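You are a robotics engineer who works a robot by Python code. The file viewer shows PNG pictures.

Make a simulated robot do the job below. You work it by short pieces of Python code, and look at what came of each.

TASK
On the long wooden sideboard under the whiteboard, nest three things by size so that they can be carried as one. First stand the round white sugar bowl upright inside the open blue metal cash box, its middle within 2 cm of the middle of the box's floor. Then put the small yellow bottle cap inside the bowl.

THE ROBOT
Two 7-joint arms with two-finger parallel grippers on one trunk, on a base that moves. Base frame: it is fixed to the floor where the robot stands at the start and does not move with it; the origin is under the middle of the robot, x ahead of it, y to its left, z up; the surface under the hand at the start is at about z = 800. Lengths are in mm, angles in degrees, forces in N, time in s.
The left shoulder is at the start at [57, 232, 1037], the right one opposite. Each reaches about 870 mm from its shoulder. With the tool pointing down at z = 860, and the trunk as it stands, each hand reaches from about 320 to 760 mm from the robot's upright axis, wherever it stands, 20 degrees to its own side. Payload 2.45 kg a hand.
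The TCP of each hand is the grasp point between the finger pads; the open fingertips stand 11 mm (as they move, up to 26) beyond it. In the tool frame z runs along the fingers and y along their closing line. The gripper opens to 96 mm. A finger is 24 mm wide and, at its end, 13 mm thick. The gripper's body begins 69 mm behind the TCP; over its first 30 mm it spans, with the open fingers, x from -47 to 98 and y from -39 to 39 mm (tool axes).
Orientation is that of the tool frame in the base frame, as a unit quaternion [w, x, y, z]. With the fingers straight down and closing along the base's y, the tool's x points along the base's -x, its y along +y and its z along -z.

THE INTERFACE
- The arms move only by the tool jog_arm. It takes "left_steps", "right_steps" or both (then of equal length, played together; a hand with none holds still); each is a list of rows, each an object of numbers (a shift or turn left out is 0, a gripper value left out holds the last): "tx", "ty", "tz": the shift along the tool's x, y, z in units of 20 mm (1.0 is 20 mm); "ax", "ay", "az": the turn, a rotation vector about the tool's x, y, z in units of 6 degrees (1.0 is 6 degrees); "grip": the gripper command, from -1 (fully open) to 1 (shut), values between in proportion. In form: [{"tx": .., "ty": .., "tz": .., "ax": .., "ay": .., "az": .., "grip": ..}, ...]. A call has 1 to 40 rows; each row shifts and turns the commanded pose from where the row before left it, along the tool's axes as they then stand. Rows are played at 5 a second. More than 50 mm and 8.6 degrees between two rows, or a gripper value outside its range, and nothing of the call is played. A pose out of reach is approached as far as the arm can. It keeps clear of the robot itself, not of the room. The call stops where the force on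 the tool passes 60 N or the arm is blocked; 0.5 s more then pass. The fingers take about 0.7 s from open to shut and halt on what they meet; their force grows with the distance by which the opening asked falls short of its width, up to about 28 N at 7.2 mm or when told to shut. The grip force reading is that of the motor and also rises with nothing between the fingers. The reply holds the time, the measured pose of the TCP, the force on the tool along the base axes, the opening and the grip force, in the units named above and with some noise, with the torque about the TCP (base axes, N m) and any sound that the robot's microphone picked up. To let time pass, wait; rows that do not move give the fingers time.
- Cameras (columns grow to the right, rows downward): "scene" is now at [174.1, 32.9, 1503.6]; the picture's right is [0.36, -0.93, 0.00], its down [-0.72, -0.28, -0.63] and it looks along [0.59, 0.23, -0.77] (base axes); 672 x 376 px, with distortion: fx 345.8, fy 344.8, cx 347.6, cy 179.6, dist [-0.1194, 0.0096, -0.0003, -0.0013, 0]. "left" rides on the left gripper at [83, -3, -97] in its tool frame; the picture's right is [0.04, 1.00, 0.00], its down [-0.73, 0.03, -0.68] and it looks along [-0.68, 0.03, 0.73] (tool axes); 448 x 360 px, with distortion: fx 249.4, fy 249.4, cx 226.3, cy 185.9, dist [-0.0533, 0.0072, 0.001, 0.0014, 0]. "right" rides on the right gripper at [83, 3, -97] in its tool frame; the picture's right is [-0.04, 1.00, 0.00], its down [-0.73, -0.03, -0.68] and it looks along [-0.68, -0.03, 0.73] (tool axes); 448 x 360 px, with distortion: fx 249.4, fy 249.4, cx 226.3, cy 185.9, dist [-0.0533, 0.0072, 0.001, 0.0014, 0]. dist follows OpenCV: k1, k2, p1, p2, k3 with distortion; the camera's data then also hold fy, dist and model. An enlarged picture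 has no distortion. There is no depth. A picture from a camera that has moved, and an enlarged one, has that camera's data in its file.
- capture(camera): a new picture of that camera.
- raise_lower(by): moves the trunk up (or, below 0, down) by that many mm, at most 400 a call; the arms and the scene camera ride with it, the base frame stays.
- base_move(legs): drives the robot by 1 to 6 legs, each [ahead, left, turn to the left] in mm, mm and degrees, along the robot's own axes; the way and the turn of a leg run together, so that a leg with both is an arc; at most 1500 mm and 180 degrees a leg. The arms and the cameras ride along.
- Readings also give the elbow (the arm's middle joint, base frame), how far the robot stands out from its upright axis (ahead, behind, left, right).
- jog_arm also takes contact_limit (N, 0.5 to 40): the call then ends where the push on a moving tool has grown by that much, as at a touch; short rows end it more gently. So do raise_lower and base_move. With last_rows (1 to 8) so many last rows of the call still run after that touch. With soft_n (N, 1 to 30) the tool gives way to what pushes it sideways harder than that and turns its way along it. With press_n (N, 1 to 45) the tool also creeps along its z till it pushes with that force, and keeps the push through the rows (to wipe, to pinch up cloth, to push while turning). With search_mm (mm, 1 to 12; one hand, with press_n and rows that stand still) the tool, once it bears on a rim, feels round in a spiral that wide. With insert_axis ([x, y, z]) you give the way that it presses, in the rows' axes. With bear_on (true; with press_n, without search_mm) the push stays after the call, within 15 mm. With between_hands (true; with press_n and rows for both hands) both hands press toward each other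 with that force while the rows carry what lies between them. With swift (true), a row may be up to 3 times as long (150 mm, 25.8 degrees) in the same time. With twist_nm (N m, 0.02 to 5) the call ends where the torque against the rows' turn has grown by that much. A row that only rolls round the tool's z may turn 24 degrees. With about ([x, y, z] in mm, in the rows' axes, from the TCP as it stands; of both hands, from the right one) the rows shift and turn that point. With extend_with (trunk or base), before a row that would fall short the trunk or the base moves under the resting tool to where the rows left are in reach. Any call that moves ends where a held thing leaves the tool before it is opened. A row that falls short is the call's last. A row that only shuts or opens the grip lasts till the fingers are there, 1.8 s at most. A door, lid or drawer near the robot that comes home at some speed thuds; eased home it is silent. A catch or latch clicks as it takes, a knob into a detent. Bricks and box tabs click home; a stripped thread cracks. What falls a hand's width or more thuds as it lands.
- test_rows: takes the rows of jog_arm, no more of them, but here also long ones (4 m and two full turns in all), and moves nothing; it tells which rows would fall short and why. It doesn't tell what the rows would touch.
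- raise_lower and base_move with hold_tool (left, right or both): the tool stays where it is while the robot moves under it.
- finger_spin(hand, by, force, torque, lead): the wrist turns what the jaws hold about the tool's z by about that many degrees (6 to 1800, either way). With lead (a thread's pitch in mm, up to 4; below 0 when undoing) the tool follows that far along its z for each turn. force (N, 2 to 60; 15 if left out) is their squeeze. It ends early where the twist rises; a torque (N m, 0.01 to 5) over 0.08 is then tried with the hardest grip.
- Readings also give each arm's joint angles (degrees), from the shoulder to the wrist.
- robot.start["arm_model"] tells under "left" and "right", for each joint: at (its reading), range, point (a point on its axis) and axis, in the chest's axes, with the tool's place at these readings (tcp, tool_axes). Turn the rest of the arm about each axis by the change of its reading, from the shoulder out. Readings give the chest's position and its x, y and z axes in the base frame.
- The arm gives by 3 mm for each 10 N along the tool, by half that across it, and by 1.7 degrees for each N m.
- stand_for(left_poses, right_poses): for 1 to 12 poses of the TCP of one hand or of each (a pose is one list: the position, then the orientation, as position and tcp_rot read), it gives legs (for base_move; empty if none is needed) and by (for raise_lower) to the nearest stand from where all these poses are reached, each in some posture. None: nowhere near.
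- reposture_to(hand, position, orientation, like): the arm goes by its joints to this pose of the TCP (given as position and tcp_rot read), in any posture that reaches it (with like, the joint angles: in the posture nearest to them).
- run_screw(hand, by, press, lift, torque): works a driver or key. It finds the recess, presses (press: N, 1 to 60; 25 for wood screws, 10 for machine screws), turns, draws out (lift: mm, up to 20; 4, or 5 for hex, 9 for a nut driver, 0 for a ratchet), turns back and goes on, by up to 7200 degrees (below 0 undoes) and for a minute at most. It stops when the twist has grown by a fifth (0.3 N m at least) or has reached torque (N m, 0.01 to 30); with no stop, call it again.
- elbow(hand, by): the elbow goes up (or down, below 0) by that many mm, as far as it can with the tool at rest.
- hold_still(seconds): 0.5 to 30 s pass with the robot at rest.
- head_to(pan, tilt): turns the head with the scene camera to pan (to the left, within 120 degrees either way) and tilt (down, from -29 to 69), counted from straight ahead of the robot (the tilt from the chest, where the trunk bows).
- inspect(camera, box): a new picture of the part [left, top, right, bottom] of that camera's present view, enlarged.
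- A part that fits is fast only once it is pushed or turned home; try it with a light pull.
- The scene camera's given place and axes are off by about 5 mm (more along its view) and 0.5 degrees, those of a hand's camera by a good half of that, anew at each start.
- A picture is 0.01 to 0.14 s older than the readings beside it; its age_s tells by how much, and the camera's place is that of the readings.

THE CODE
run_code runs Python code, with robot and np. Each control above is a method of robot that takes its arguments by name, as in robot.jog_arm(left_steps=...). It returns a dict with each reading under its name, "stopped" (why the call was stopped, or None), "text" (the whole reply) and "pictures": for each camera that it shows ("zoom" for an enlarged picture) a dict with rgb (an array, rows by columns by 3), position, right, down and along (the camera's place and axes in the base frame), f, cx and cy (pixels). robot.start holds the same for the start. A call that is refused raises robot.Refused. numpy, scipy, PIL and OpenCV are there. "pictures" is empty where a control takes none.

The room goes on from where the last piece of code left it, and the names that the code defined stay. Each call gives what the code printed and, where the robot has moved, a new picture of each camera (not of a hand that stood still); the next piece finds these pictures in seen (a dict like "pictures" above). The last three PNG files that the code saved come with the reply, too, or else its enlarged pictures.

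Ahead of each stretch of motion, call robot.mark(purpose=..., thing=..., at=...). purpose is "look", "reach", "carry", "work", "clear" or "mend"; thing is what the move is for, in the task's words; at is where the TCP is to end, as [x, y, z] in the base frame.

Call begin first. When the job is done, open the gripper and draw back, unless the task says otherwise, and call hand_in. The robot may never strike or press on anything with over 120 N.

Request:
begin()

```text
The code runs in /workdir/runs/start0.
t: 0.0
left_position: [375.3, 461.8, 1129.6]
left_tcp_rot: [0.0, 0.0, 1.0, 0.0]
left_ft_force: [-0.1, -0.1, -0.4]
left_moment: [-0.02, -0.01, -0.02]
left_grip_width: 96.0
left_grasp_force: 0.1
left_joint angles: [11.1, 120.3, 24.6, 95.1, 124.3, -108.9, 17.6]
left_elbow: [81.6, 523.0, 1221.3]
right_position: [451.2, 28.9, 1078.0]
right_tcp_rot: [0.0, 0.0, 1.0, 0.0]
right_ft_force: [0.3, -0.3, 0.5]
right_moment: [-0.01, 0.01, 0.03]
right_grip_width: 96.0
right_grasp_force: 0.1
right_joint angles: [116.7, 8.0, -67.5, 84.5, 105.1, -115.2, 83.2]
right_elbow: [384.9, -251.0, 1147.0]
trunk travel left (down, up): [-207.0, 360.0]
robot x, y, heading: [4.3, -0.7, -0.0]
stands out: [499.0, 309.0, 601.0, 321.0]
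chest position: [42.7, 2.5, 1038.3]
chest axes: [[0.983, -0.0005, -0.1838], [0.0, 1.0, -0.0028], [0.1838, 0.0028, 0.983]]
head pan, tilt: [21.4, 50.5]
at 0 s; pictures: scene, right, left
```

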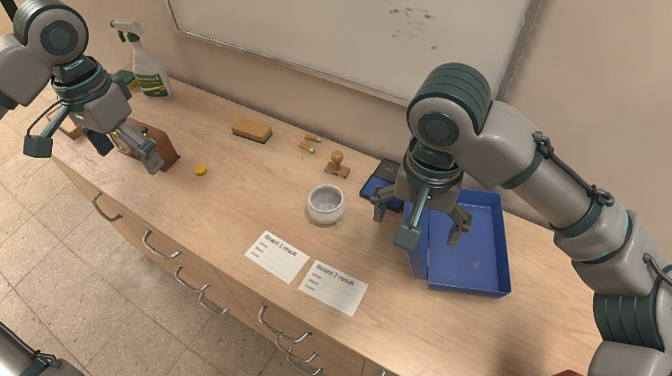

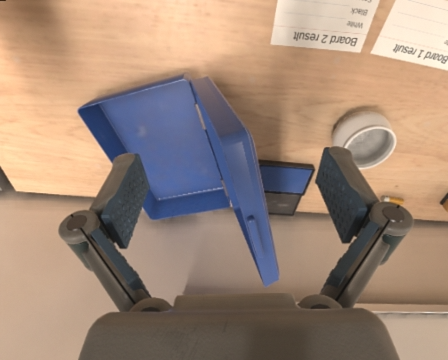

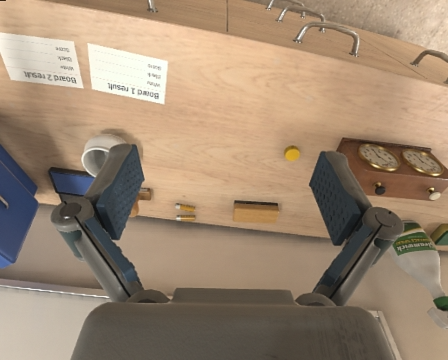

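```python
import cv2
from PIL import Image
print(robot.start.keys())
for k,v in robot.start['pictures'].items():
    print(k,{a:b for a,b in v.items() if a!='rgb'})
print(robot.start['arm_model'])
z1=robot.inspect(camera='scene',box=[280,160,380,240])
z2=robot.inspect(camera='scene',box=[360,150,540,320])
z3=robot.inspect(camera='scene',box=[170,145,235,195])
for z in (z1,z2,z3):
    print({a:b for a,b in z['pictures']['zoom'].items() if a!='rgb'}, z['pictures']['zoom']['rgb'].shape)
print(z1['text'])
```

```text
dict_keys(['stopped', 'text', 't', 'left_position', 'left_tcp_rot', 'left_ft_force', 'left_moment', 'left_grip_width', 'left_grasp_force', 'left_joint angles', 'left_elbow', 'right_position', 'right_tcp_rot', 'right_ft_force', 'right_moment', 'right_grip_width', 'right_grasp_force', 'right_joint angles', 'right_elbow', 'trunk travel left (down, up)', 'robot x, y, heading', 'stands out', 'chest position', 'chest axes', 'head pan, tilt', 'pictures', 'arm_model'])
scene {'position': array([ 174.1,   32.9, 1503.6]), 'right': array([ 0.3649, -0.931 ,  0.0011]), 'down': array([-0.721 , -0.2833, -0.6323]), 'along': array([ 0.589 ,  0.23  , -0.7747]), 'f': 345.8, 'cx': 347.6, 'cy': 179.6, 'fy': 344.8, 'dist': array([-0.1194,  0.0096, -0.0003, -0.0013,  0.    ]), 'model': 'radial', 'age_s': 0.026}
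right {'position': array([ 369.6,   32.1, 1175.7]), 'right': array([ 0.0412,  0.9992, -0.0014]), 'down': array([ 0.733 , -0.0293,  0.6796]), 'along': array([ 0.679 , -0.0289, -0.7336]), 'f': 249.4, 'cx': 226.3, 'cy': 185.9, 'fy': 249.4, 'dist': array([-0.0533,  0.0072,  0.001 ,  0.0014,  0.    ]), 'model': 'radial', 'age_s': 0.04}
left {'position': array([ 292.9,  457.9, 1227.2]), 'right': array([-0.0405,  0.9992, -0.0011]), 'down': array([0.7331, 0.0305, 0.6794]), 'along': array([ 0.6789,  0.0267, -0.7337]), 'f': 249.4, 'cx': 226.3, 'cy': 185.9, 'fy': 249.4, 'dist': array([-0.0533,  0.0072,  0.001 ,  0.0014,  0.    ]), 'model': 'radial', 'age_s': 0.046}
{'left': {'at': [11.13, 120.3, 24.62, 95.11, 124.32, -108.86, 17.6], 'range': [[-66.0, 170.0], [-23.0, 147.0], [-147.0, 147.0], [2.0, 144.0], [-164.0, 164.0], [-115.0, 115.0], [-172.0, 172.0]], 'point': [[15.3, 158.5, 1.1], [15.3, 229.5, 1.3], [5.0, 318.2, 52.4], [5.9, 518.9, 188.0], [88.9, 515.3, 253.7], [266.8, 453.5, 358.1], [277.1, 453.7, 304.1]], 'axis': [[0.0005, -1.0, -0.0028], [0.9804, 0.0, 0.1972], [0.0999, -0.862, -0.497], [0.563, 0.4609, -0.686], [-0.826, 0.2871, -0.485], [-0.2955, -0.9534, -0.0611], [-0.1872, -0.005, 0.9823]], 'slides': [False, False, False, False, False, False, False], 'tcp': [305.5, 454.5, 155.2], 'tool_axes': [[-0.9823, -0.0006, -0.1872], [-0.0015, 1.0, 0.0048], [0.1872, 0.005, -0.9823]]}, 'right': {'at': [116.67, 7.97, -67.53, 84.49, 105.12, -115.21, 83.17], 'range': [[-66.0, 170.0], [-23.0, 147.0], [-147.0, 147.0], [2.0, 144.0], [-164.0, 164.0], [-115.0, 115.0], [-172.0, 172.0]], 'point': [[15.5, -164.3, 0.2], [15.5, -235.3, 0.0], [106.5, -249.7, 46.1], [316.8, -255.3, 165.9], [346.4, -171.4, 223.1], [351.9, 21.8, 318.4], [362.2, 22.0, 264.4]], 'axis': [[0.0005, -1.0, -0.0028], [0.4526,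 0.0027, -0.8917], [0.8832, -0.1394, 0.4478], [-0.4653, -0.3809, 0.799], [0.0259, 0.8964, 0.4424], [0.9755, -0.1193, 0.1847], [0.1865, 0.0044, -0.9824]], 'slides': [False, False, False, False, False, False, False], 'tcp': [390.5, 22.7, 115.5], 'tool_axes': [[-0.9825, 0.0003, -0.1865], [-0.0006, 1.0, 0.0044], [0.1865, 0.0044, -0.9824]]}}
{'position': array([ 174.1,   32.9, 1503.6]), 'right': array([ 0.3649, -0.931 ,  0.0011]), 'down': array([-0.721 , -0.2833, -0.6323]), 'along': array([ 0.589 ,  0.23  , -0.7747]), 'f': 1616.3, 'cx': 418.8, 'cy': 92.0, 'age_s': 0.026} (378, 672, 3)
{'position': array([ 174.1,   32.9, 1503.6]), 'right': array([ 0.3649, -0.931 ,  0.0011]), 'down': array([-0.721 , -0.2833, -0.6323]), 'along': array([ 0.589 ,  0.23  , -0.7747]), 'f': 719.9, 'cx': 108.8, 'cy': 64.3, 'age_s': 0.026} (378, 672, 3)
{'position': array([ 174.1,   32.9, 1503.6]), 'right': array([ 0.3649, -0.931 ,  0.0011]), 'down': array([-0.721 , -0.2833, -0.6323]), 'along': array([ 0.589 ,  0.23  , -0.7747]), 'f': 2522.0, 'cx': 1420.5, 'cy': 260.9, 'age_s': 0.026} (378, 672, 3)
4.67 times; it has an f, cx and cy of its own
at 0 s; pictures: 002_zoom.png, 003_zoom.png, 004_zoom.png
```

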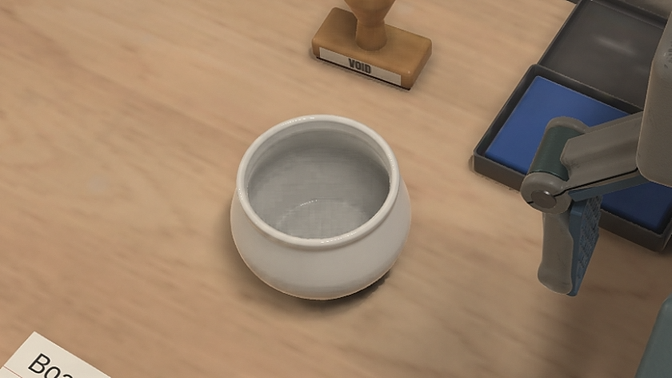

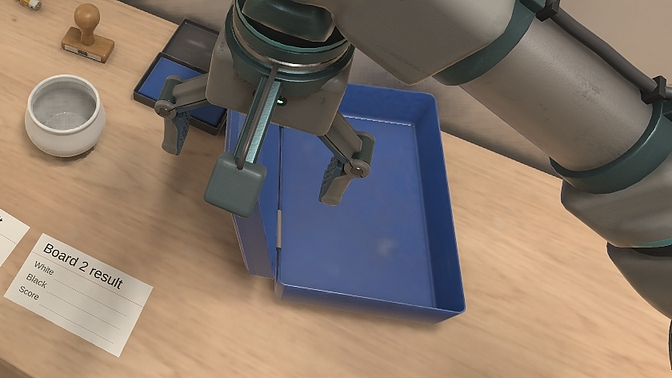

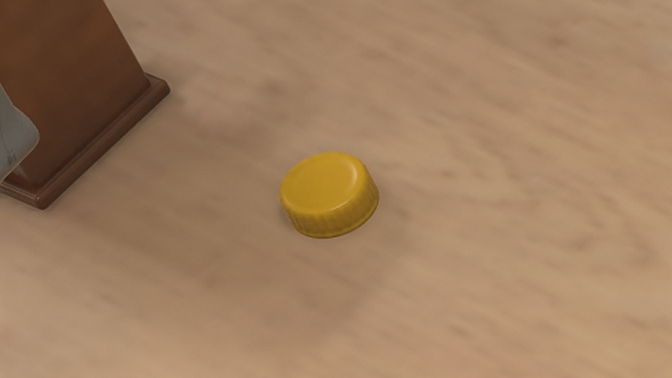

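```python
r1=robot.inspect(camera='right',box=[70,60,290,290])
r2=robot.inspect(camera='right',box=[320,95,410,175])
l1=robot.inspect(camera='left',box=[260,125,330,180])
for z in (r1,r2,l1):
    print({a:b for a,b in z['pictures']['zoom'].items() if a!='rgb'}, z['pictures']['zoom']['rgb'].shape)
import os; print(os.listdir('.'))
```

```text
{'position': array([ 369.6,   32.1, 1175.7]), 'right': array([ 0.0412,  0.9992, -0.0014]), 'down': array([ 0.733 , -0.0293,  0.6796]), 'along': array([ 0.679 , -0.0289, -0.7336]), 'f': 375.4, 'cx': 297.5, 'cy': 196.9, 'age_s': 0.04} (358, 448, 3)
{'position': array([ 369.6,   32.1, 1175.7]), 'right': array([ 0.0412,  0.9992, -0.0014]), 'down': array([ 0.733 , -0.0293,  0.6796]), 'along': array([ 0.679 , -0.0289, -0.7336]), 'f': 1074.0, 'cx': -387.8, 'cy': 405.7, 'age_s': 0.04} (358, 448, 3)
{'position': array([ 292.9,  457.9, 1227.2]), 'right': array([-0.0405,  0.9992, -0.0011]), 'down': array([0.7331, 0.0305, 0.6794]), 'along': array([ 0.6789,  0.0267, -0.7337]), 'f': 1570.2, 'cx': -212.3, 'cy': 391.8, 'age_s': 0.046} (358, 448, 3)
['now.json', '.link', '.new', '.mark', '.shown', 'printed.txt', 'pics']
at 0 s; pictures: 005_zoom.png, 006_zoom.png, 007_zoom.png
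```

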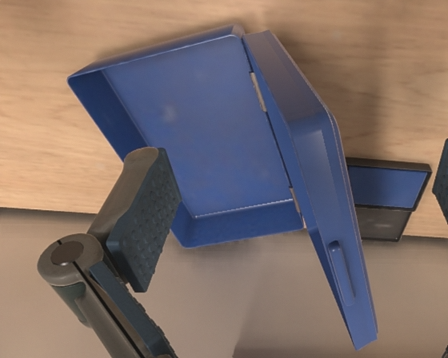

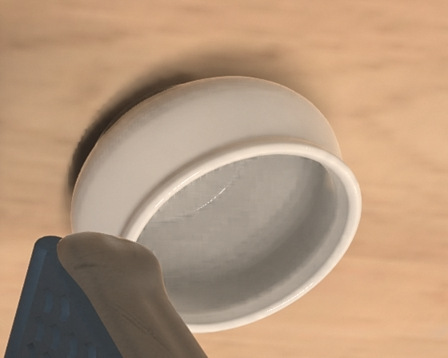

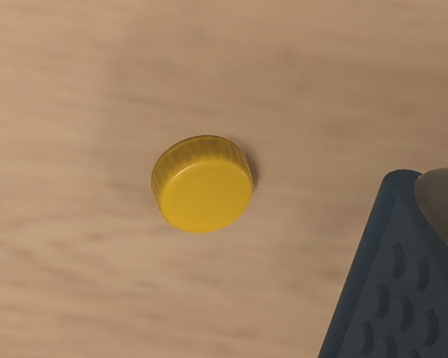

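```python
from scipy.spatial.transform import Rotation as Rot
from scipy.optimize import least_squares
def axes(c):
    A=np.array([c['right'],c['down'],c['along']],float)
    U,_,V=np.linalg.svd(A); return U@V
def K(c): return np.array([[c['f'],0,c['cx']],[0,c.get('fy',c['f']),c['cy']],[0,0,1.]])
def ray(c,u,v):
    d=np.array(c.get('dist',np.zeros(5)),float)
    x,y=cv2.undistortPointsIter(np.array([[[u,v]]],float),K(c),d,None,None,(3,50,1e-9))[0,0]
    r=axes(c).T@np.array([x,y,1.]); return np.array(c['position'],float),r/np.linalg.norm(r)
def proj(c,P):
    P=np.atleast_2d(np.array(P,float)); Q=(P-c['position'])@axes(c).T
    d=np.array(c.get('dist',np.zeros(5)),float)
    return cv2.projectPoints(Q,np.zeros(3),np.zeros(3),K(c),d)[0][:,0]
def atz(c,u,v,z):
    o,r=ray(c,u,v); return o+r*(z-o[2])/r[2]
def tri(*obs):
    A=np.zeros((3,3));b=np.zeros(3);R=[]
    for c,u,v in obs:
        o,r=ray(c,u,v);M=np.eye(3)-np.outer(r,r);A+=M;b+=M@o;R.append((o,M))
    p=np.linalg.solve(A,b); return p.round(1),[round(float(np.linalg.norm(M@(p-o))),1) for o,M in R]
Z=lambda z:z['pictures']['zoom']
S0=robot.start['pictures']['scene'];R0=robot.start['pictures']['right'];L0=robot.start['pictures']['left']
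print('cap top',tri((Z(z3),322,182),(Z(l1),205,196)))
print('bowl rim',tri((Z(z1),317.5,181),(Z(r2),239,236)))
print('box near-right top',tri((Z(z2),465,311),(Z(r1),68,78)))
print('box near-left top',tri((Z(z2),278,284),(Z(r1),241,34)))
print('box far-right top',tri((Z(z2),434,94),(Z(r1),184,248)))
print('box far-right floor',tri((Z(z2),414,123),(Z(r1),193,217)))
print('card2',tri((S0,313,260),(R0,362,52),(L0,83,88)))
print('card2',tri((S0,368,284),(R0,271,44)))
print('card1',tri((S0,264,231),(L0,164,103)))
print('card1',tri((S0,311,255),(L0,92,90),(R0,371,53)))
print('card1',tri((S0,244,256),(L0,168,61)))
def up(c,name,s=3,box=None):
    im=c['rgb']
    if box: im=im[box[1]:box[3],box[0]:box[2]]
    Image.fromarray(im).resize((im.shape[1]*s,im.shape[0]*s),Image.BICUBIC).save(name)
up(Z(z2),'a.png',2);up(Z(r1),'b.png',3);up(S0,'c.png',2)
```

```text
cap top (array([566.5, 594.1, 843.5]), [2.8, 2.8])
bowl rim (array([607.4, 257.8, 836. ]), [0.7, 0.7])
box near-right top (array([ 512.6, -180. ,  858.2]), [1.7, 1.7])
box near-left top (array([478.4, -18.4, 857.9]), [1.2, 1.2])
box far-right top (array([ 755.6, -132.9,  856.6]), [4.0, 4.0])
box far-right floor (array([ 740.6, -126. ,  814.9]), [4.5, 4.5])
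card2 (array([464.3, 219.5, 807. ]), [7.5, 6.7, 2.8])
card2 (array([460.5,  94. , 788.4]), [3.7, 3.7])
card1 (array([480.7, 358.1, 820.6]), [0.6, 0.6])
card1 (array([469.7, 231.7, 805.1]), [5.5, 3.2, 3.7])
card1 (array([412.4, 371. , 813.6]), [0.9, 0.9])
at 0 s; pictures: a.png, b.png, c.png
```

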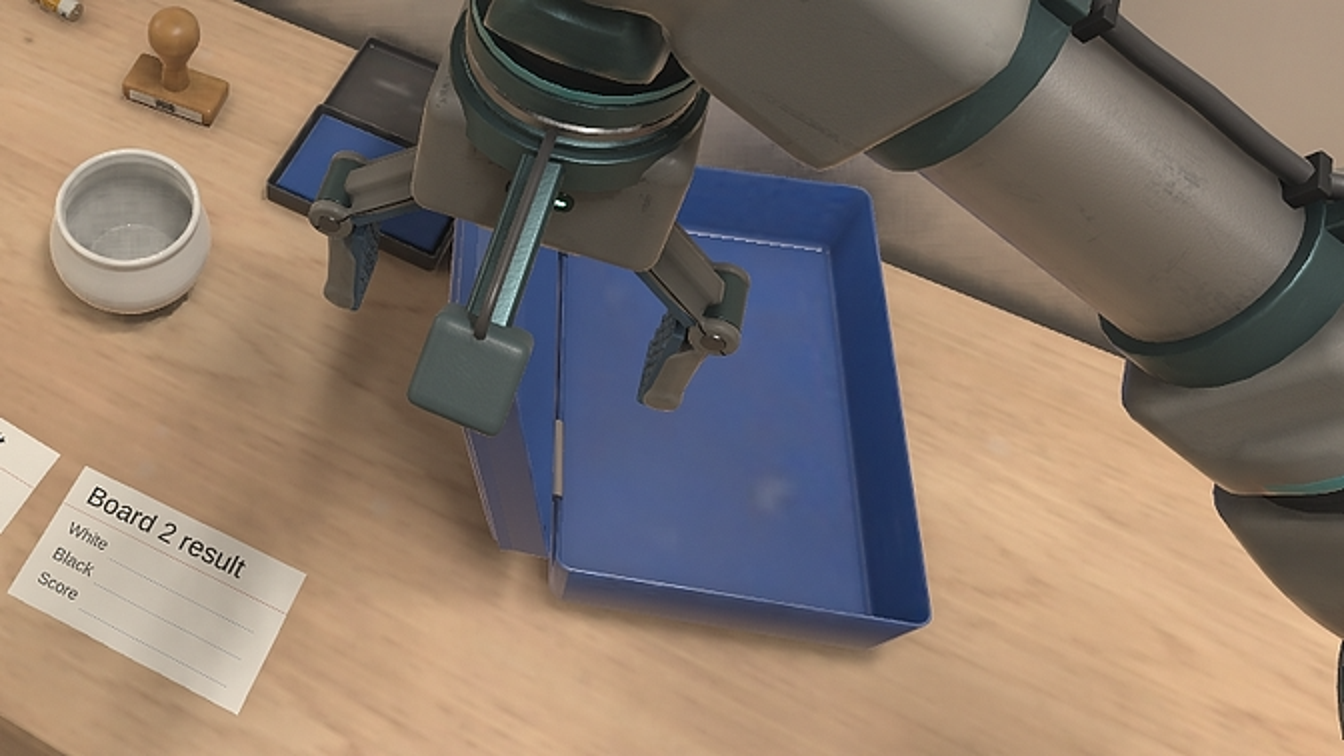

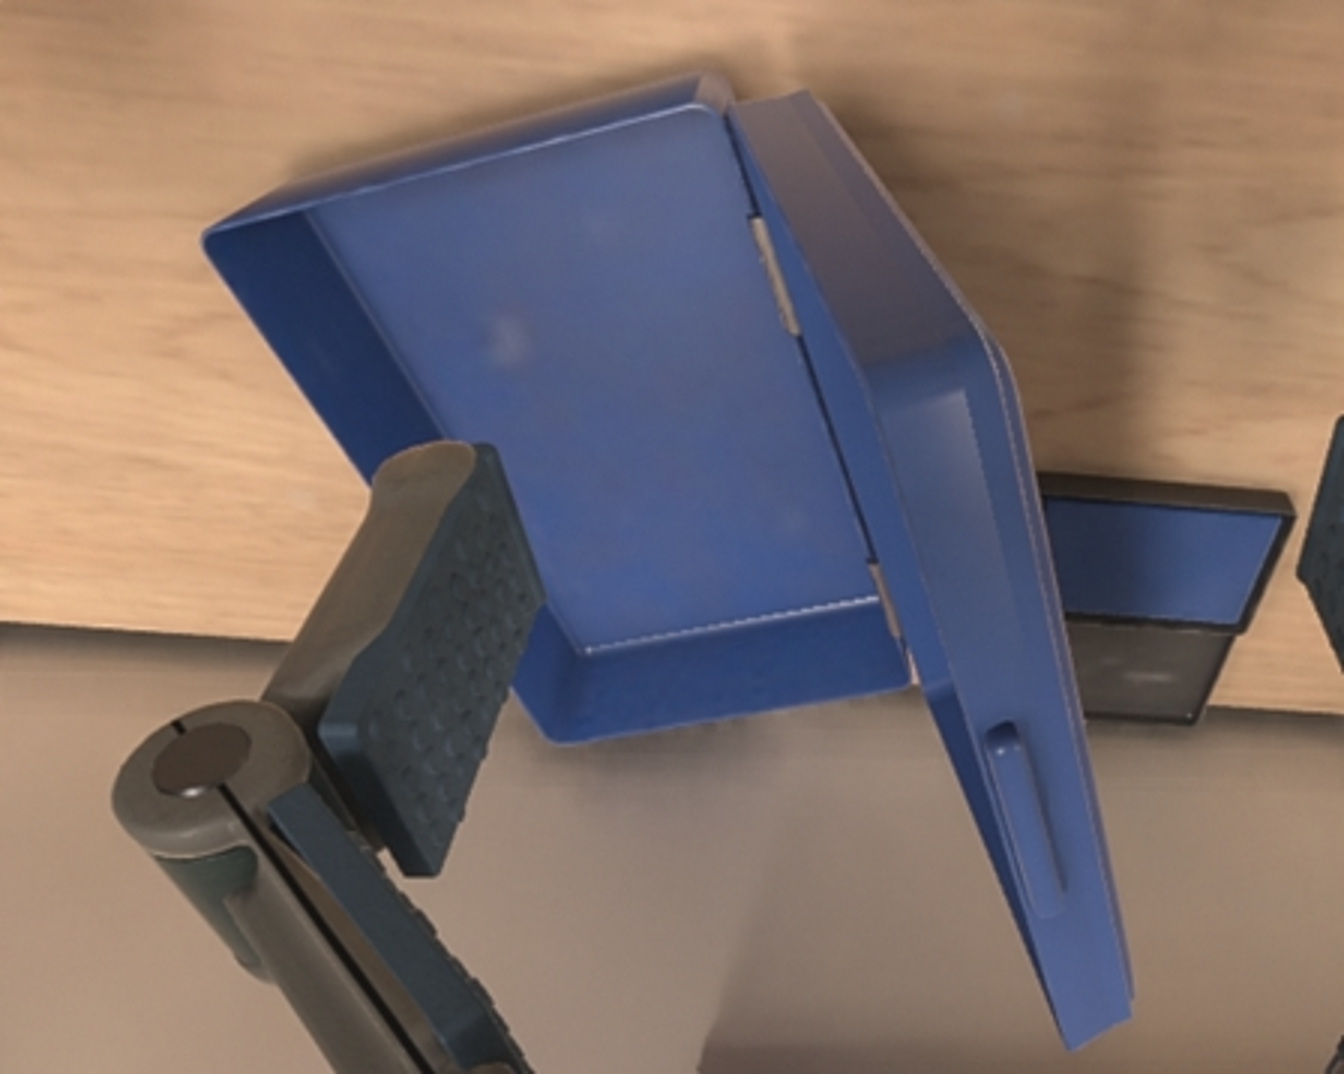

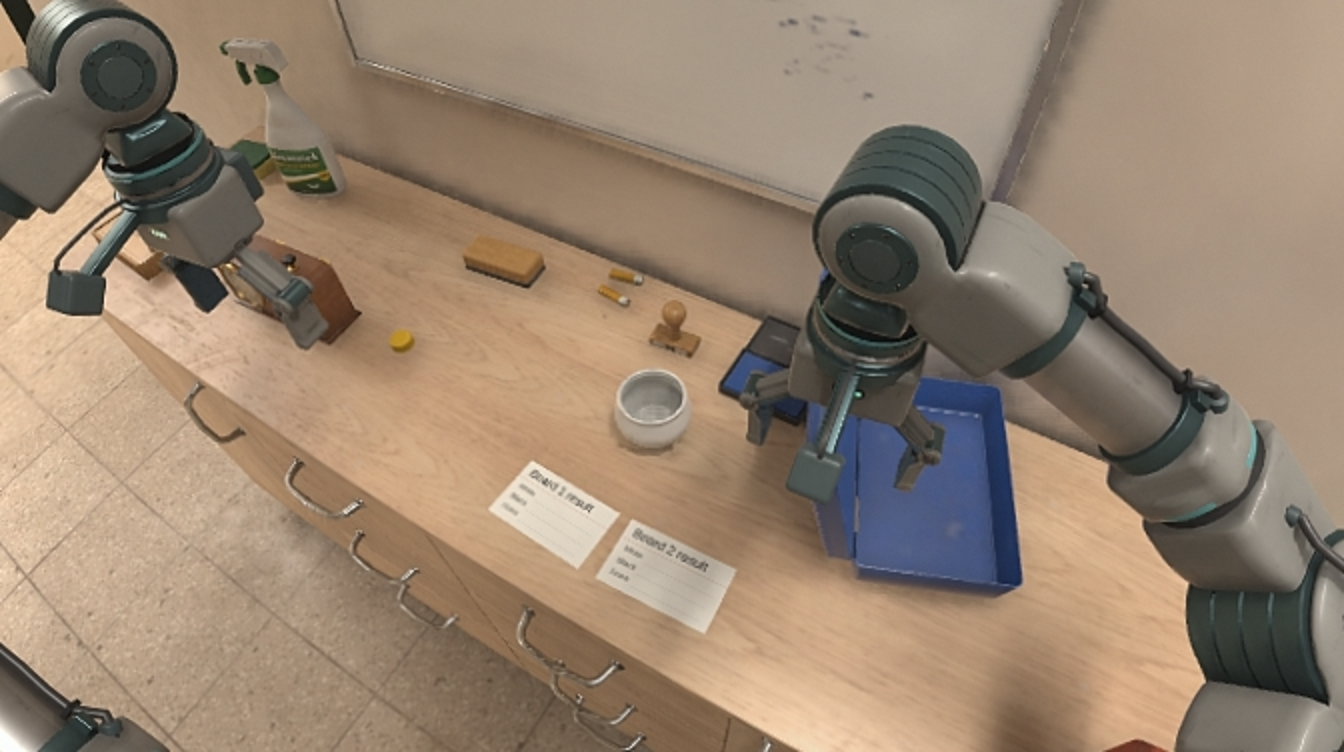

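```python
def tiles(cam,boxes):
    return [Z(robot.inspect(camera=cam,box=b)) for b in boxes]
def grid(x0,x1,y0,y1,w,h):
    xs=np.linspace(x0,x1-w,max(1,int(np.ceil((x1-x0-w)/(w*.9)))+1)); ys=np.linspace(y0,y1-h,max(1,int(np.ceil((y1-y0-h)/(h*.9)))+1))
    return [[int(x),int(y),int(x+w),int(y+h)] for x in xs for y in ys]
TS=tiles('scene',grid(90,600,80,376,200,112))
TR=tiles('right',grid(0,448,0,230,130,104))
TL=tiles('left',grid(0,448,0,245,130,104))
print(len(TS),len(TR),len(TL))
def ortho(T,z=800,xr=(340,860),yr=(-350,850),s=1.2):
    xs=xr[1]-np.arange(int((xr[1]-xr[0])*s))/s; ys=yr[1]-np.arange(int((yr[1]-yr[0])*s))/s
    Y,X=np.meshgrid(ys,xs); P=np.stack([X,Y,np.full_like(X,z)],-1)
    out=np.zeros(P.shape,np.float32);W=np.zeros(P.shape[:2],np.float32)
    for c in T:
        Q=(P-c['position'])@axes(c).T
        u=(c['f']*Q[...,0]/Q[...,2]+c['cx']).astype(np.float32);v=(c['f']*Q[...,1]/Q[...,2]+c['cy']).astype(np.float32)
        h,w=c['rgb'].shape[:2]
        wt=np.clip(np.minimum(np.minimum(u,w-1-u),np.minimum(v,h-1-v))-1,0,20)*(Q[...,2]>0)
        out+=cv2.remap(c['rgb'],u,v,cv2.INTER_LINEAR)*wt[...,None];W+=wt
    return (out/np.maximum(W,1e-6)[...,None]).astype(np.uint8)
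OS,OR,OL=ortho(TS),ortho(TR),ortho(TL)
for n,o in zip('abc',(OS,OR,OL)): Image.fromarray(o).save(n+'.png')
```

```text
9 12 12
at 0 s; pictures: a.png, b.png, c.png
```

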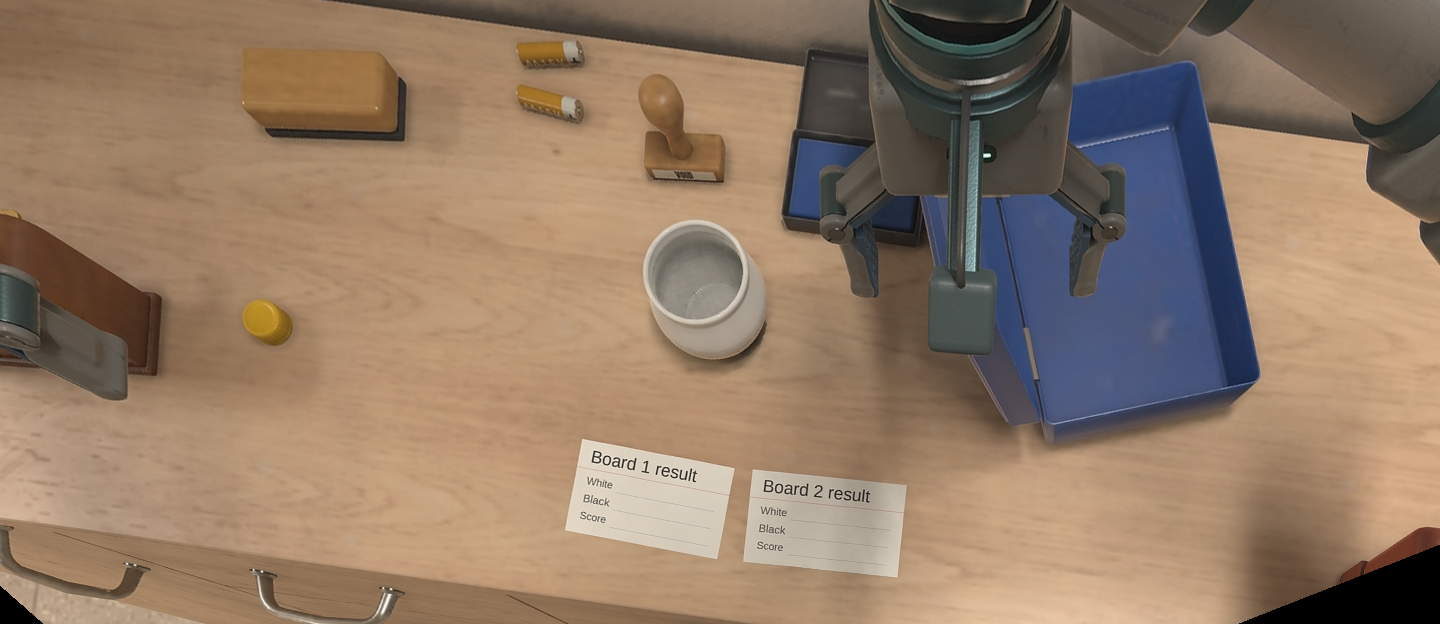

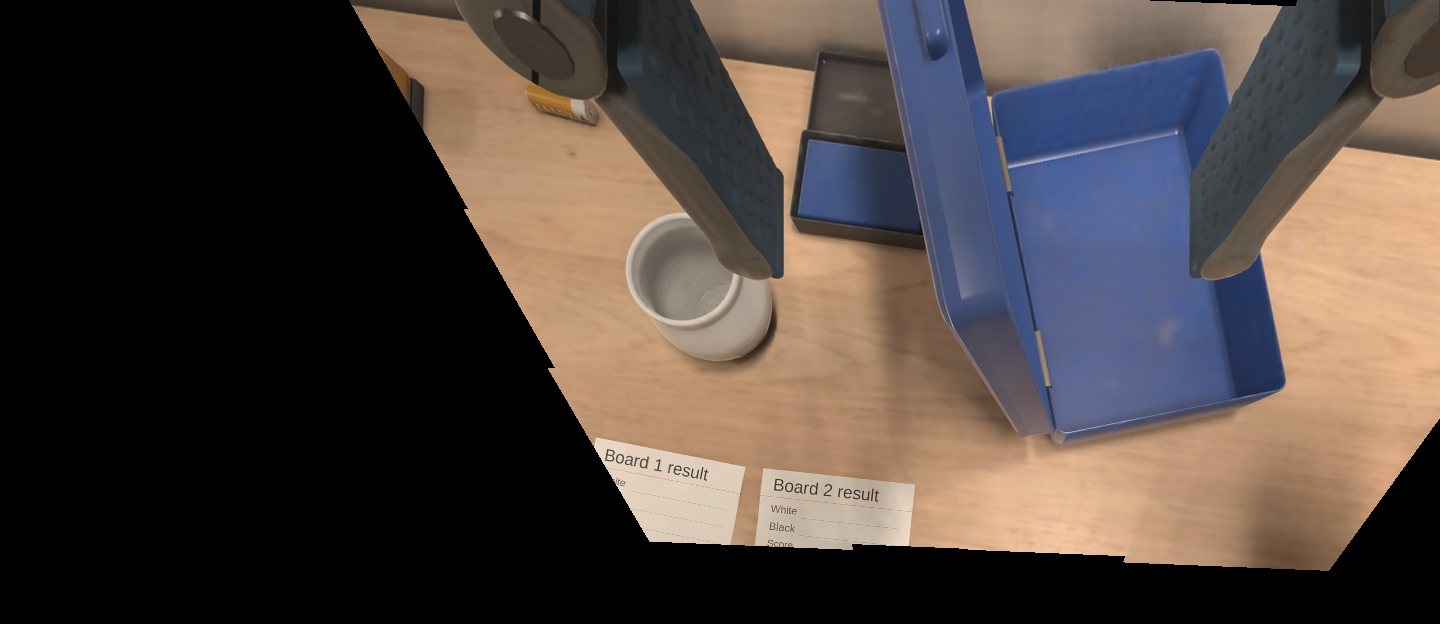

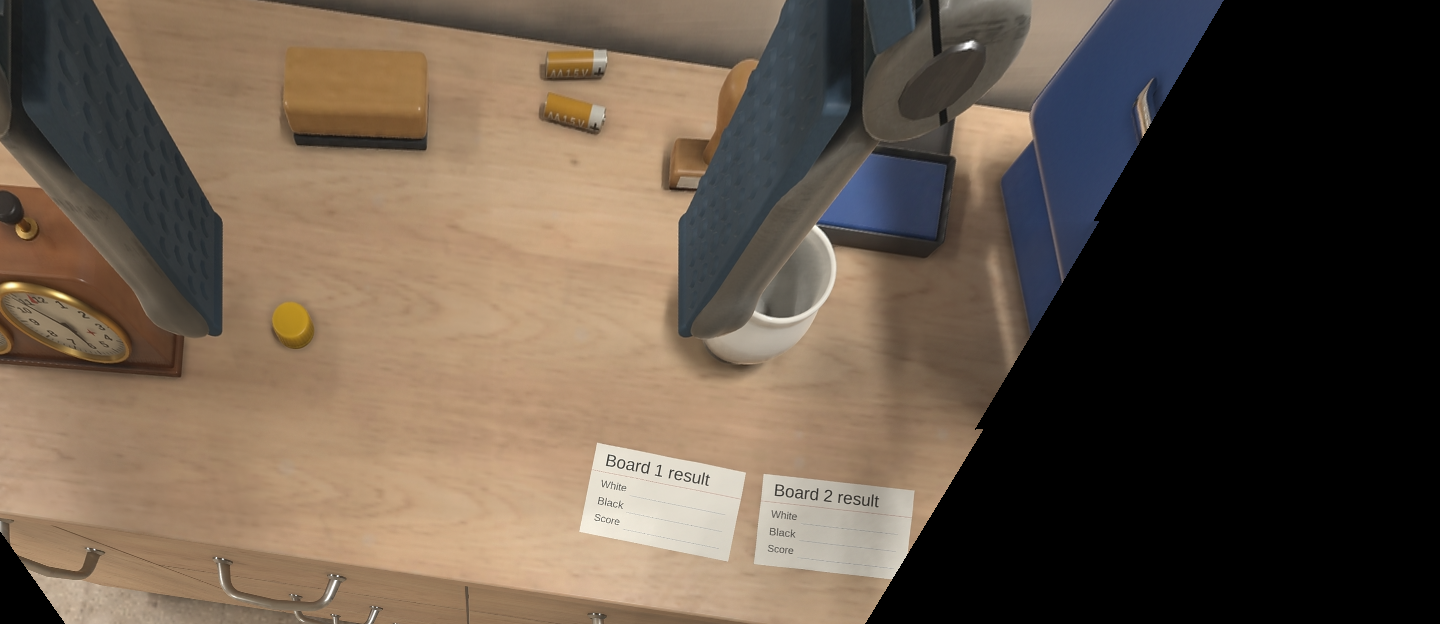

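```python
def o2p(u,v,z=800,s=1.2): return np.array([860-v/s,850-u/s,z])
def hp(o):
    g=cv2.cvtColor(o,cv2.COLOR_RGB2GRAY).astype(np.float32); return cv2.GaussianBlur(g,(0,0),1.2)-cv2.GaussianBlur(g,(0,0),6)
def woodmask(o):
    h=cv2.cvtColor(o,cv2.COLOR_RGB2HSV); return ((h[...,0]>8)&(h[...,0]<22)&(h[...,2]>135))
def match(A,B,step=36,w=26,sr=30,th=.72):
    a,b=hp(A),hp(B);m=woodmask(A);res=[]
    for v in range(w+sr,A.shape[0]-w-sr,step):
        for u in range(w+sr,A.shape[1]-w-sr,step):
            if m[v-w:v+w,u-w:u+w].mean()<.9: continue
            r=cv2.matchTemplate(b[v-w-sr:v+w+sr,u-w-sr:u+w+sr],a[v-w:v+w,u-w:u+w],cv2.TM_CCOEFF_NORMED)
            _,mx,_,(i,j)=cv2.minMaxLoc(r)
            if mx>th and 0<i<2*sr and 0<j<2*sr:
                di=(r[j,i-1]-r[j,i+1])/(2*(r[j,i-1]-2*mx+r[j,i+1]));dj=(r[j-1,i]-r[j+1,i])/(2*(r[j-1,i]-2*mx+r[j+1,i]))
                res.append((u,v,u+i+di-sr,v+j+dj-sr,mx))
    return res
mSR,mSL,mRL=match(OS,OR),match(OS,OL),match(OR,OL)
print(len(mSR),len(mSL),len(mRL))
cams=[S0,R0,L0]
def cray(i,P,x):
    o=cams[i]['position'];r=Rot.from_rotvec(np.radians(x[6*i+3:6*i+6])).apply(P-o);return o+x[6*i:6*i+3],r
def cz(i,u,v,z,x):
    o,r=cray(i,o2p(u,v),x);return o+r*(z-o[2])/r[2]
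pairs=[(0,1,m) for m in mSR]+[(0,2,m) for m in mSL]+[(1,2,m) for m in mRL]
def f(x):
    r=[(cz(i,m[0],m[1],x[18],x)-cz(j,m[2],m[3],x[18],x))[:2]/.6 for i,j,m in pairs]
    r=np.concatenate(r); r=np.sign(r)*np.sqrt(np.log1p(r**2))
    sg=np.array([4,4,5,.4,.4,.4]+[2.2,2.2,2.5,.22,.22,.22]*2)
    return np.r_[r,x[:18]/sg,(x[18]-800)/10]
sol=least_squares(f,np.r_[np.zeros(18),800.]);X=sol.x
print(X[:18].reshape(3,6).round(2),X[18],np.sqrt(np.diag(np.linalg.inv(sol.jac.T@sol.jac)))[18])
e=np.array([np.linalg.norm(cz(i,m[0],m[1],X[18],X)-cz(j,m[2],m[3],X[18],X)) for i,j,m in pairs]);print(np.percentile(e,[25,50,75,90]))
def corr(c,i):
    d=dict(c);R=Rot.from_rotvec(np.radians(X[6*i+3:6*i+6]))
    d['position']=c['position']+X[6*i:6*i+3]
    for k in('right','down','along'): d[k]=R.apply(c[k])
    return d
print('cap top',tri((corr(Z(z3),0),322,182),(corr(Z(l1),2),205,196)))
print('bowl rim',tri((corr(Z(z1),0),317.5,181),(corr(Z(r2),1),239,236)))
cs,cr=corr(Z(z2),0),corr(Z(r1),1)
print('box near-right top',tri((cs,465,311),(cr,67.5,79)))
print('box near-left top',tri((cs,278,283),(cr,238,36)))
print('box far-right top',tri((cs,434,95),(cr,184,247)))
print('box far-right floor',tri((cs,413,124),(cr,195,217)))
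```

```text
118 196 49
[[ 4.26 -2.08 -9.92 -0.12  0.09 -0.38]
 [-1.41  0.65  0.94  0.01  0.06 -0.01]
 [ 0.12 -0.02  1.35 -0.08 -0.25  0.13]] 802.9810147265769 3.0185134205987083
[ 0.17213116  0.32191058  0.65113802 12.49241157]
cap top (array([586.6, 604. , 815. ]), [0.0, 0.0])
bowl rim (array([583. , 236.6, 869.5]), [0.8, 0.8])
box near-right top (array([ 514.4, -185.4,  850.4]), [0.6, 0.6])
box near-left top (array([483.8, -23.5, 843.5]), [0.7, 0.7])
box far-right top (array([ 756.6, -137.4,  849.7]), [0.3, 0.3])
box far-right floor (array([ 749.2, -131.1,  800.1]), [0.1, 0.1])
at 0 s; pictures: none, as the robot has not moved
```

```python
TSc=[corr(c,0) for c in TS];TRc=[corr(c,1) for c in TR];TLc=[corr(c,2) for c in TL]
l2=robot.inspect(camera='left',box=[70,120,150,185])
B=[[corr(Z(z1),0)],[corr(Z(r2),1)],[corr(Z(l2),2)]]
rows=[]
for z in (850,858,866):
    r=[]
    for T in B:
        o=ortho(T,z,(510,650),(170,310),3).copy()
        for k in range(0,141,10):
            for j in range(0,141,10): cv2.circle(o,(k*3,j*3),1,(255,0,0),-1)
        r.append(o)
    rows.append(np.hstack(r))
Image.fromarray(np.vstack(rows)).save('a.png')
up(Z(l2),'b.png',2);up(Z(z1),'c.png',4,(200,90,440,330))
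```

```text
at 0 s; pictures: a.png, b.png, c.png
```

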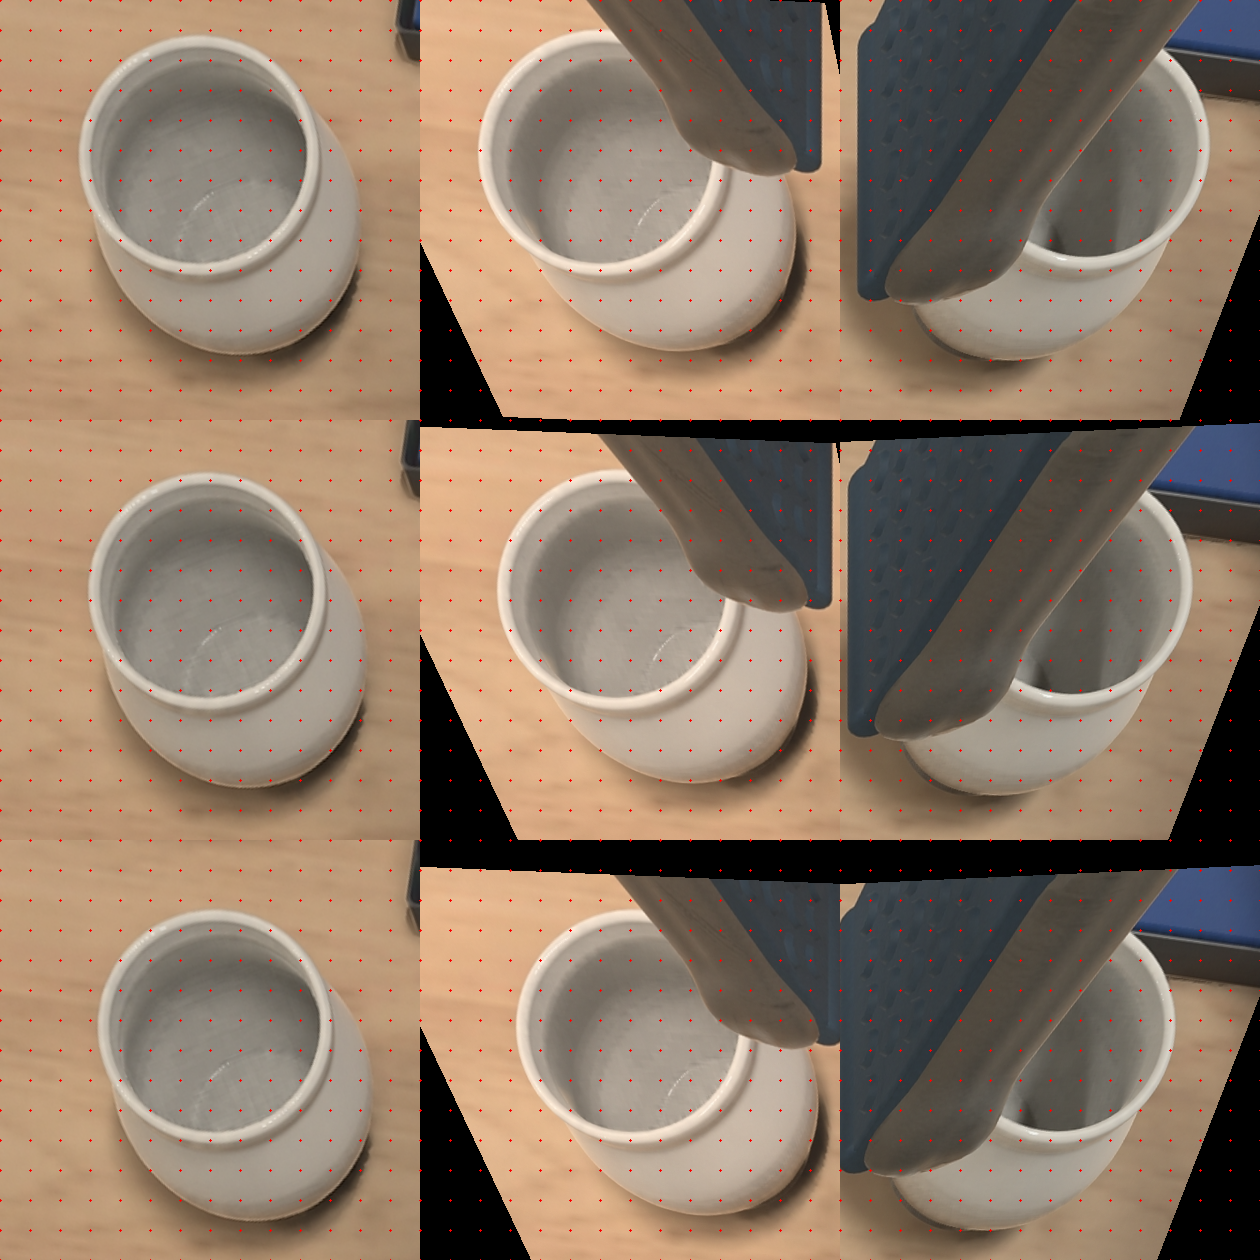

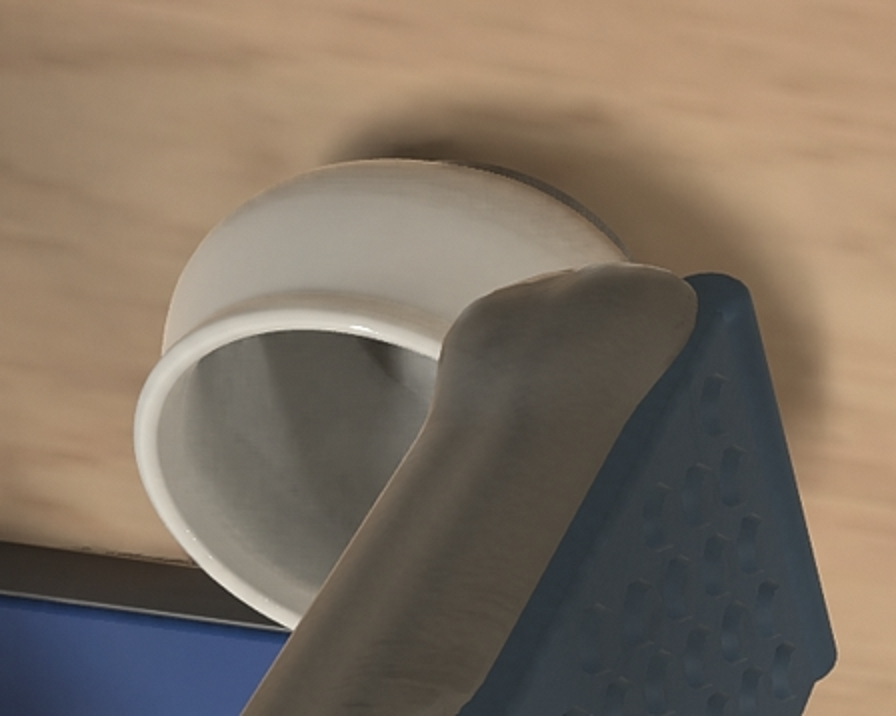

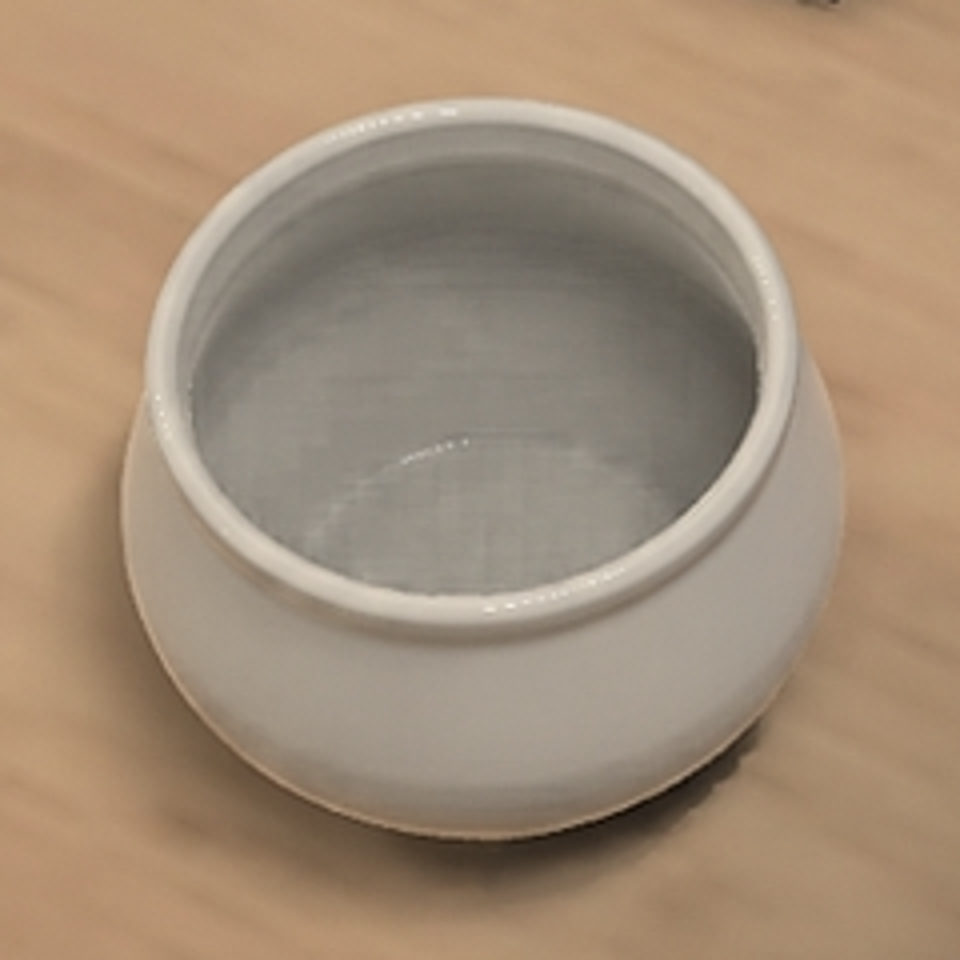

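```python
def planeview(T,O,eu,ev,w,h,s):
    U,V=np.meshgrid(np.arange(int(w*s))/s,np.arange(int(h*s))/s)
    P=np.array(O,float)+U[...,None]*np.array(eu,float)+V[...,None]*np.array(ev,float)
    out=np.zeros(P.shape,np.float32);W=np.zeros(P.shape[:2],np.float32)
    for c in T:
        uv=proj(c,P.reshape(-1,3)).reshape(P.shape[0],P.shape[1],2).astype(np.float32);u,v=uv[...,0],uv[...,1]
        hh,ww=c['rgb'].shape[:2]
        wt=np.clip(np.minimum(np.minimum(u,ww-1-u),np.minimum(v,hh-1-v))-1,0,20)
        out+=cv2.remap(c['rgb'],u,v,cv2.INTER_CUBIC)*wt[...,None];W+=wt
    o=(out/np.maximum(W,1e-6)[...,None]).astype(np.uint8)
    for a in range(0,w+1,10):
        for b in range(0,h+1,10): cv2.circle(o,(int(a*s),int(b*s)),1,(255,0,0),-1)
    return o
p=np.array(robot.start['right_position'])
Image.fromarray(planeview([corr(R0,1)],p+[-12,100,70],[0,-1,0],[0,0,-1],200,100,6)).save('a.png')
# bowl silhouette -> max radius per height
c=corr(Z(z1),0)
sil=np.array([(140,400),(126,450),(121,510),(130,580),(160,655),(210,725),(280,785),(370,826),(480,840),(590,826),(680,785),(760,718),(815,635),(842,550),(846,490),(838,430),(820,380),(805,350)])/4+[200-.375,90-.375]
silr=[(72,232),(71,210),(80,175),(100,140),(130,110),(170,87),(230,76),(280,85),(315,105),(333,130),(341,155)]
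sill=np.array([(162,345),(170,300),(195,250),(240,205),(310,170),(400,158),(480,170)])/2
C=np.array([587.7,238.3])
for z in range(802,868,4):
    print(z,[round(min(np.linalg.norm(atz(cc,u,v,z)[:2]-C) for u,v in s),1) for cc,s in((c,sil),(corr(Z(r2),1),silr),(corr(Z(l2),2),sill))])
l3=robot.inspect(camera='left',box=[0,130,110,290]);up(Z(l3),'b.png',2)
# box rim at z=849
for n,cc,u,v in [('NR',cr,67.5,79),('NL',cr,237,36),('FR',cr,184,247),('FL',cr,303,228),('NR',cs,465,311),('NL',cs,279,283),('FR',cs,434,95)]:
    print(n,atz(cc,u,v,849).round(1))
# lid: points in the end planes of the box
a=np.radians(11.2);ex=np.array([np.cos(a),np.sin(a),0]);ey=np.array([-np.sin(a),np.cos(a),0]);BC=np.array([620,-81,802.])
for n,u,v,off in [('near top in',872/3,390/3,-124),('near top out',1005/3,360/3,-122),('near hinge out',807/3,91/3,-126),('far top in',1070/3,1050/3,122),('far top out',1131/3,1015/3,122)]:
    o,r=ray(cr,u,v);t=(off-(o-BC)@ex)/(r@ex);P=o+t*r;print(n,P.round(0),((P-BC)@ey).round(0))
```

```text
802 [np.float64(28.2), np.float64(25.5), np.float64(25.9)]
806 [np.float64(30.7), np.float64(28.5), np.float64(28.6)]
810 [np.float64(33.2), np.float64(31.4), np.float64(31.5)]
814 [np.float64(35.6), np.float64(34.3), np.float64(34.4)]
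818 [np.float64(38.1), np.float64(37.0), np.float64(37.4)]
822 [np.float64(40.6), np.float64(39.5), np.float64(40.1)]
826 [np.float64(42.4), np.float64(41.6), np.float64(42.2)]
830 [np.float64(43.6), np.float64(43.4), np.float64(43.6)]
834 [np.float64(44.4), np.float64(44.4), np.float64(44.3)]
838 [np.float64(44.5), np.float64(44.9), np.float64(44.4)]
842 [np.float64(43.5), np.float64(44.2), np.float64(44.0)]
846 [np.float64(42.4), np.float64(42.9), np.float64(42.8)]
850 [np.float64(41.5), np.float64(41.7), np.float64(41.6)]
854 [np.float64(40.8), np.float64(40.9), np.float64(40.6)]
858 [np.float64(40.2), np.float64(40.3), np.float64(40.1)]
862 [np.float64(39.9), np.float64(40.1), np.float64(39.9)]
866 [np.float64(39.8), np.float64(40.3), np.float64(40.1)]
NR [ 514.4 -186.   849. ]
NL [482.3 -24.  849. ]
FR [ 757.1 -137.9  849. ]
FL [725.6  24.6 849. ]
NR [ 515.8 -186.1  849. ]
NL [481.1 -23.4 849. ]
FR [ 757.6 -137.3  849. ]
near top in [ 473.   25. 1013.] 132.0
near top out [ 470.   47. 1009.] 155.0
near hinge out [475.   5. 862.] 112.0
far top in [ 714.   74. 1016.] 133.0
far top out [ 710.   94. 1007.] 154.0
at 0 s; pictures: a.png, b.png
```

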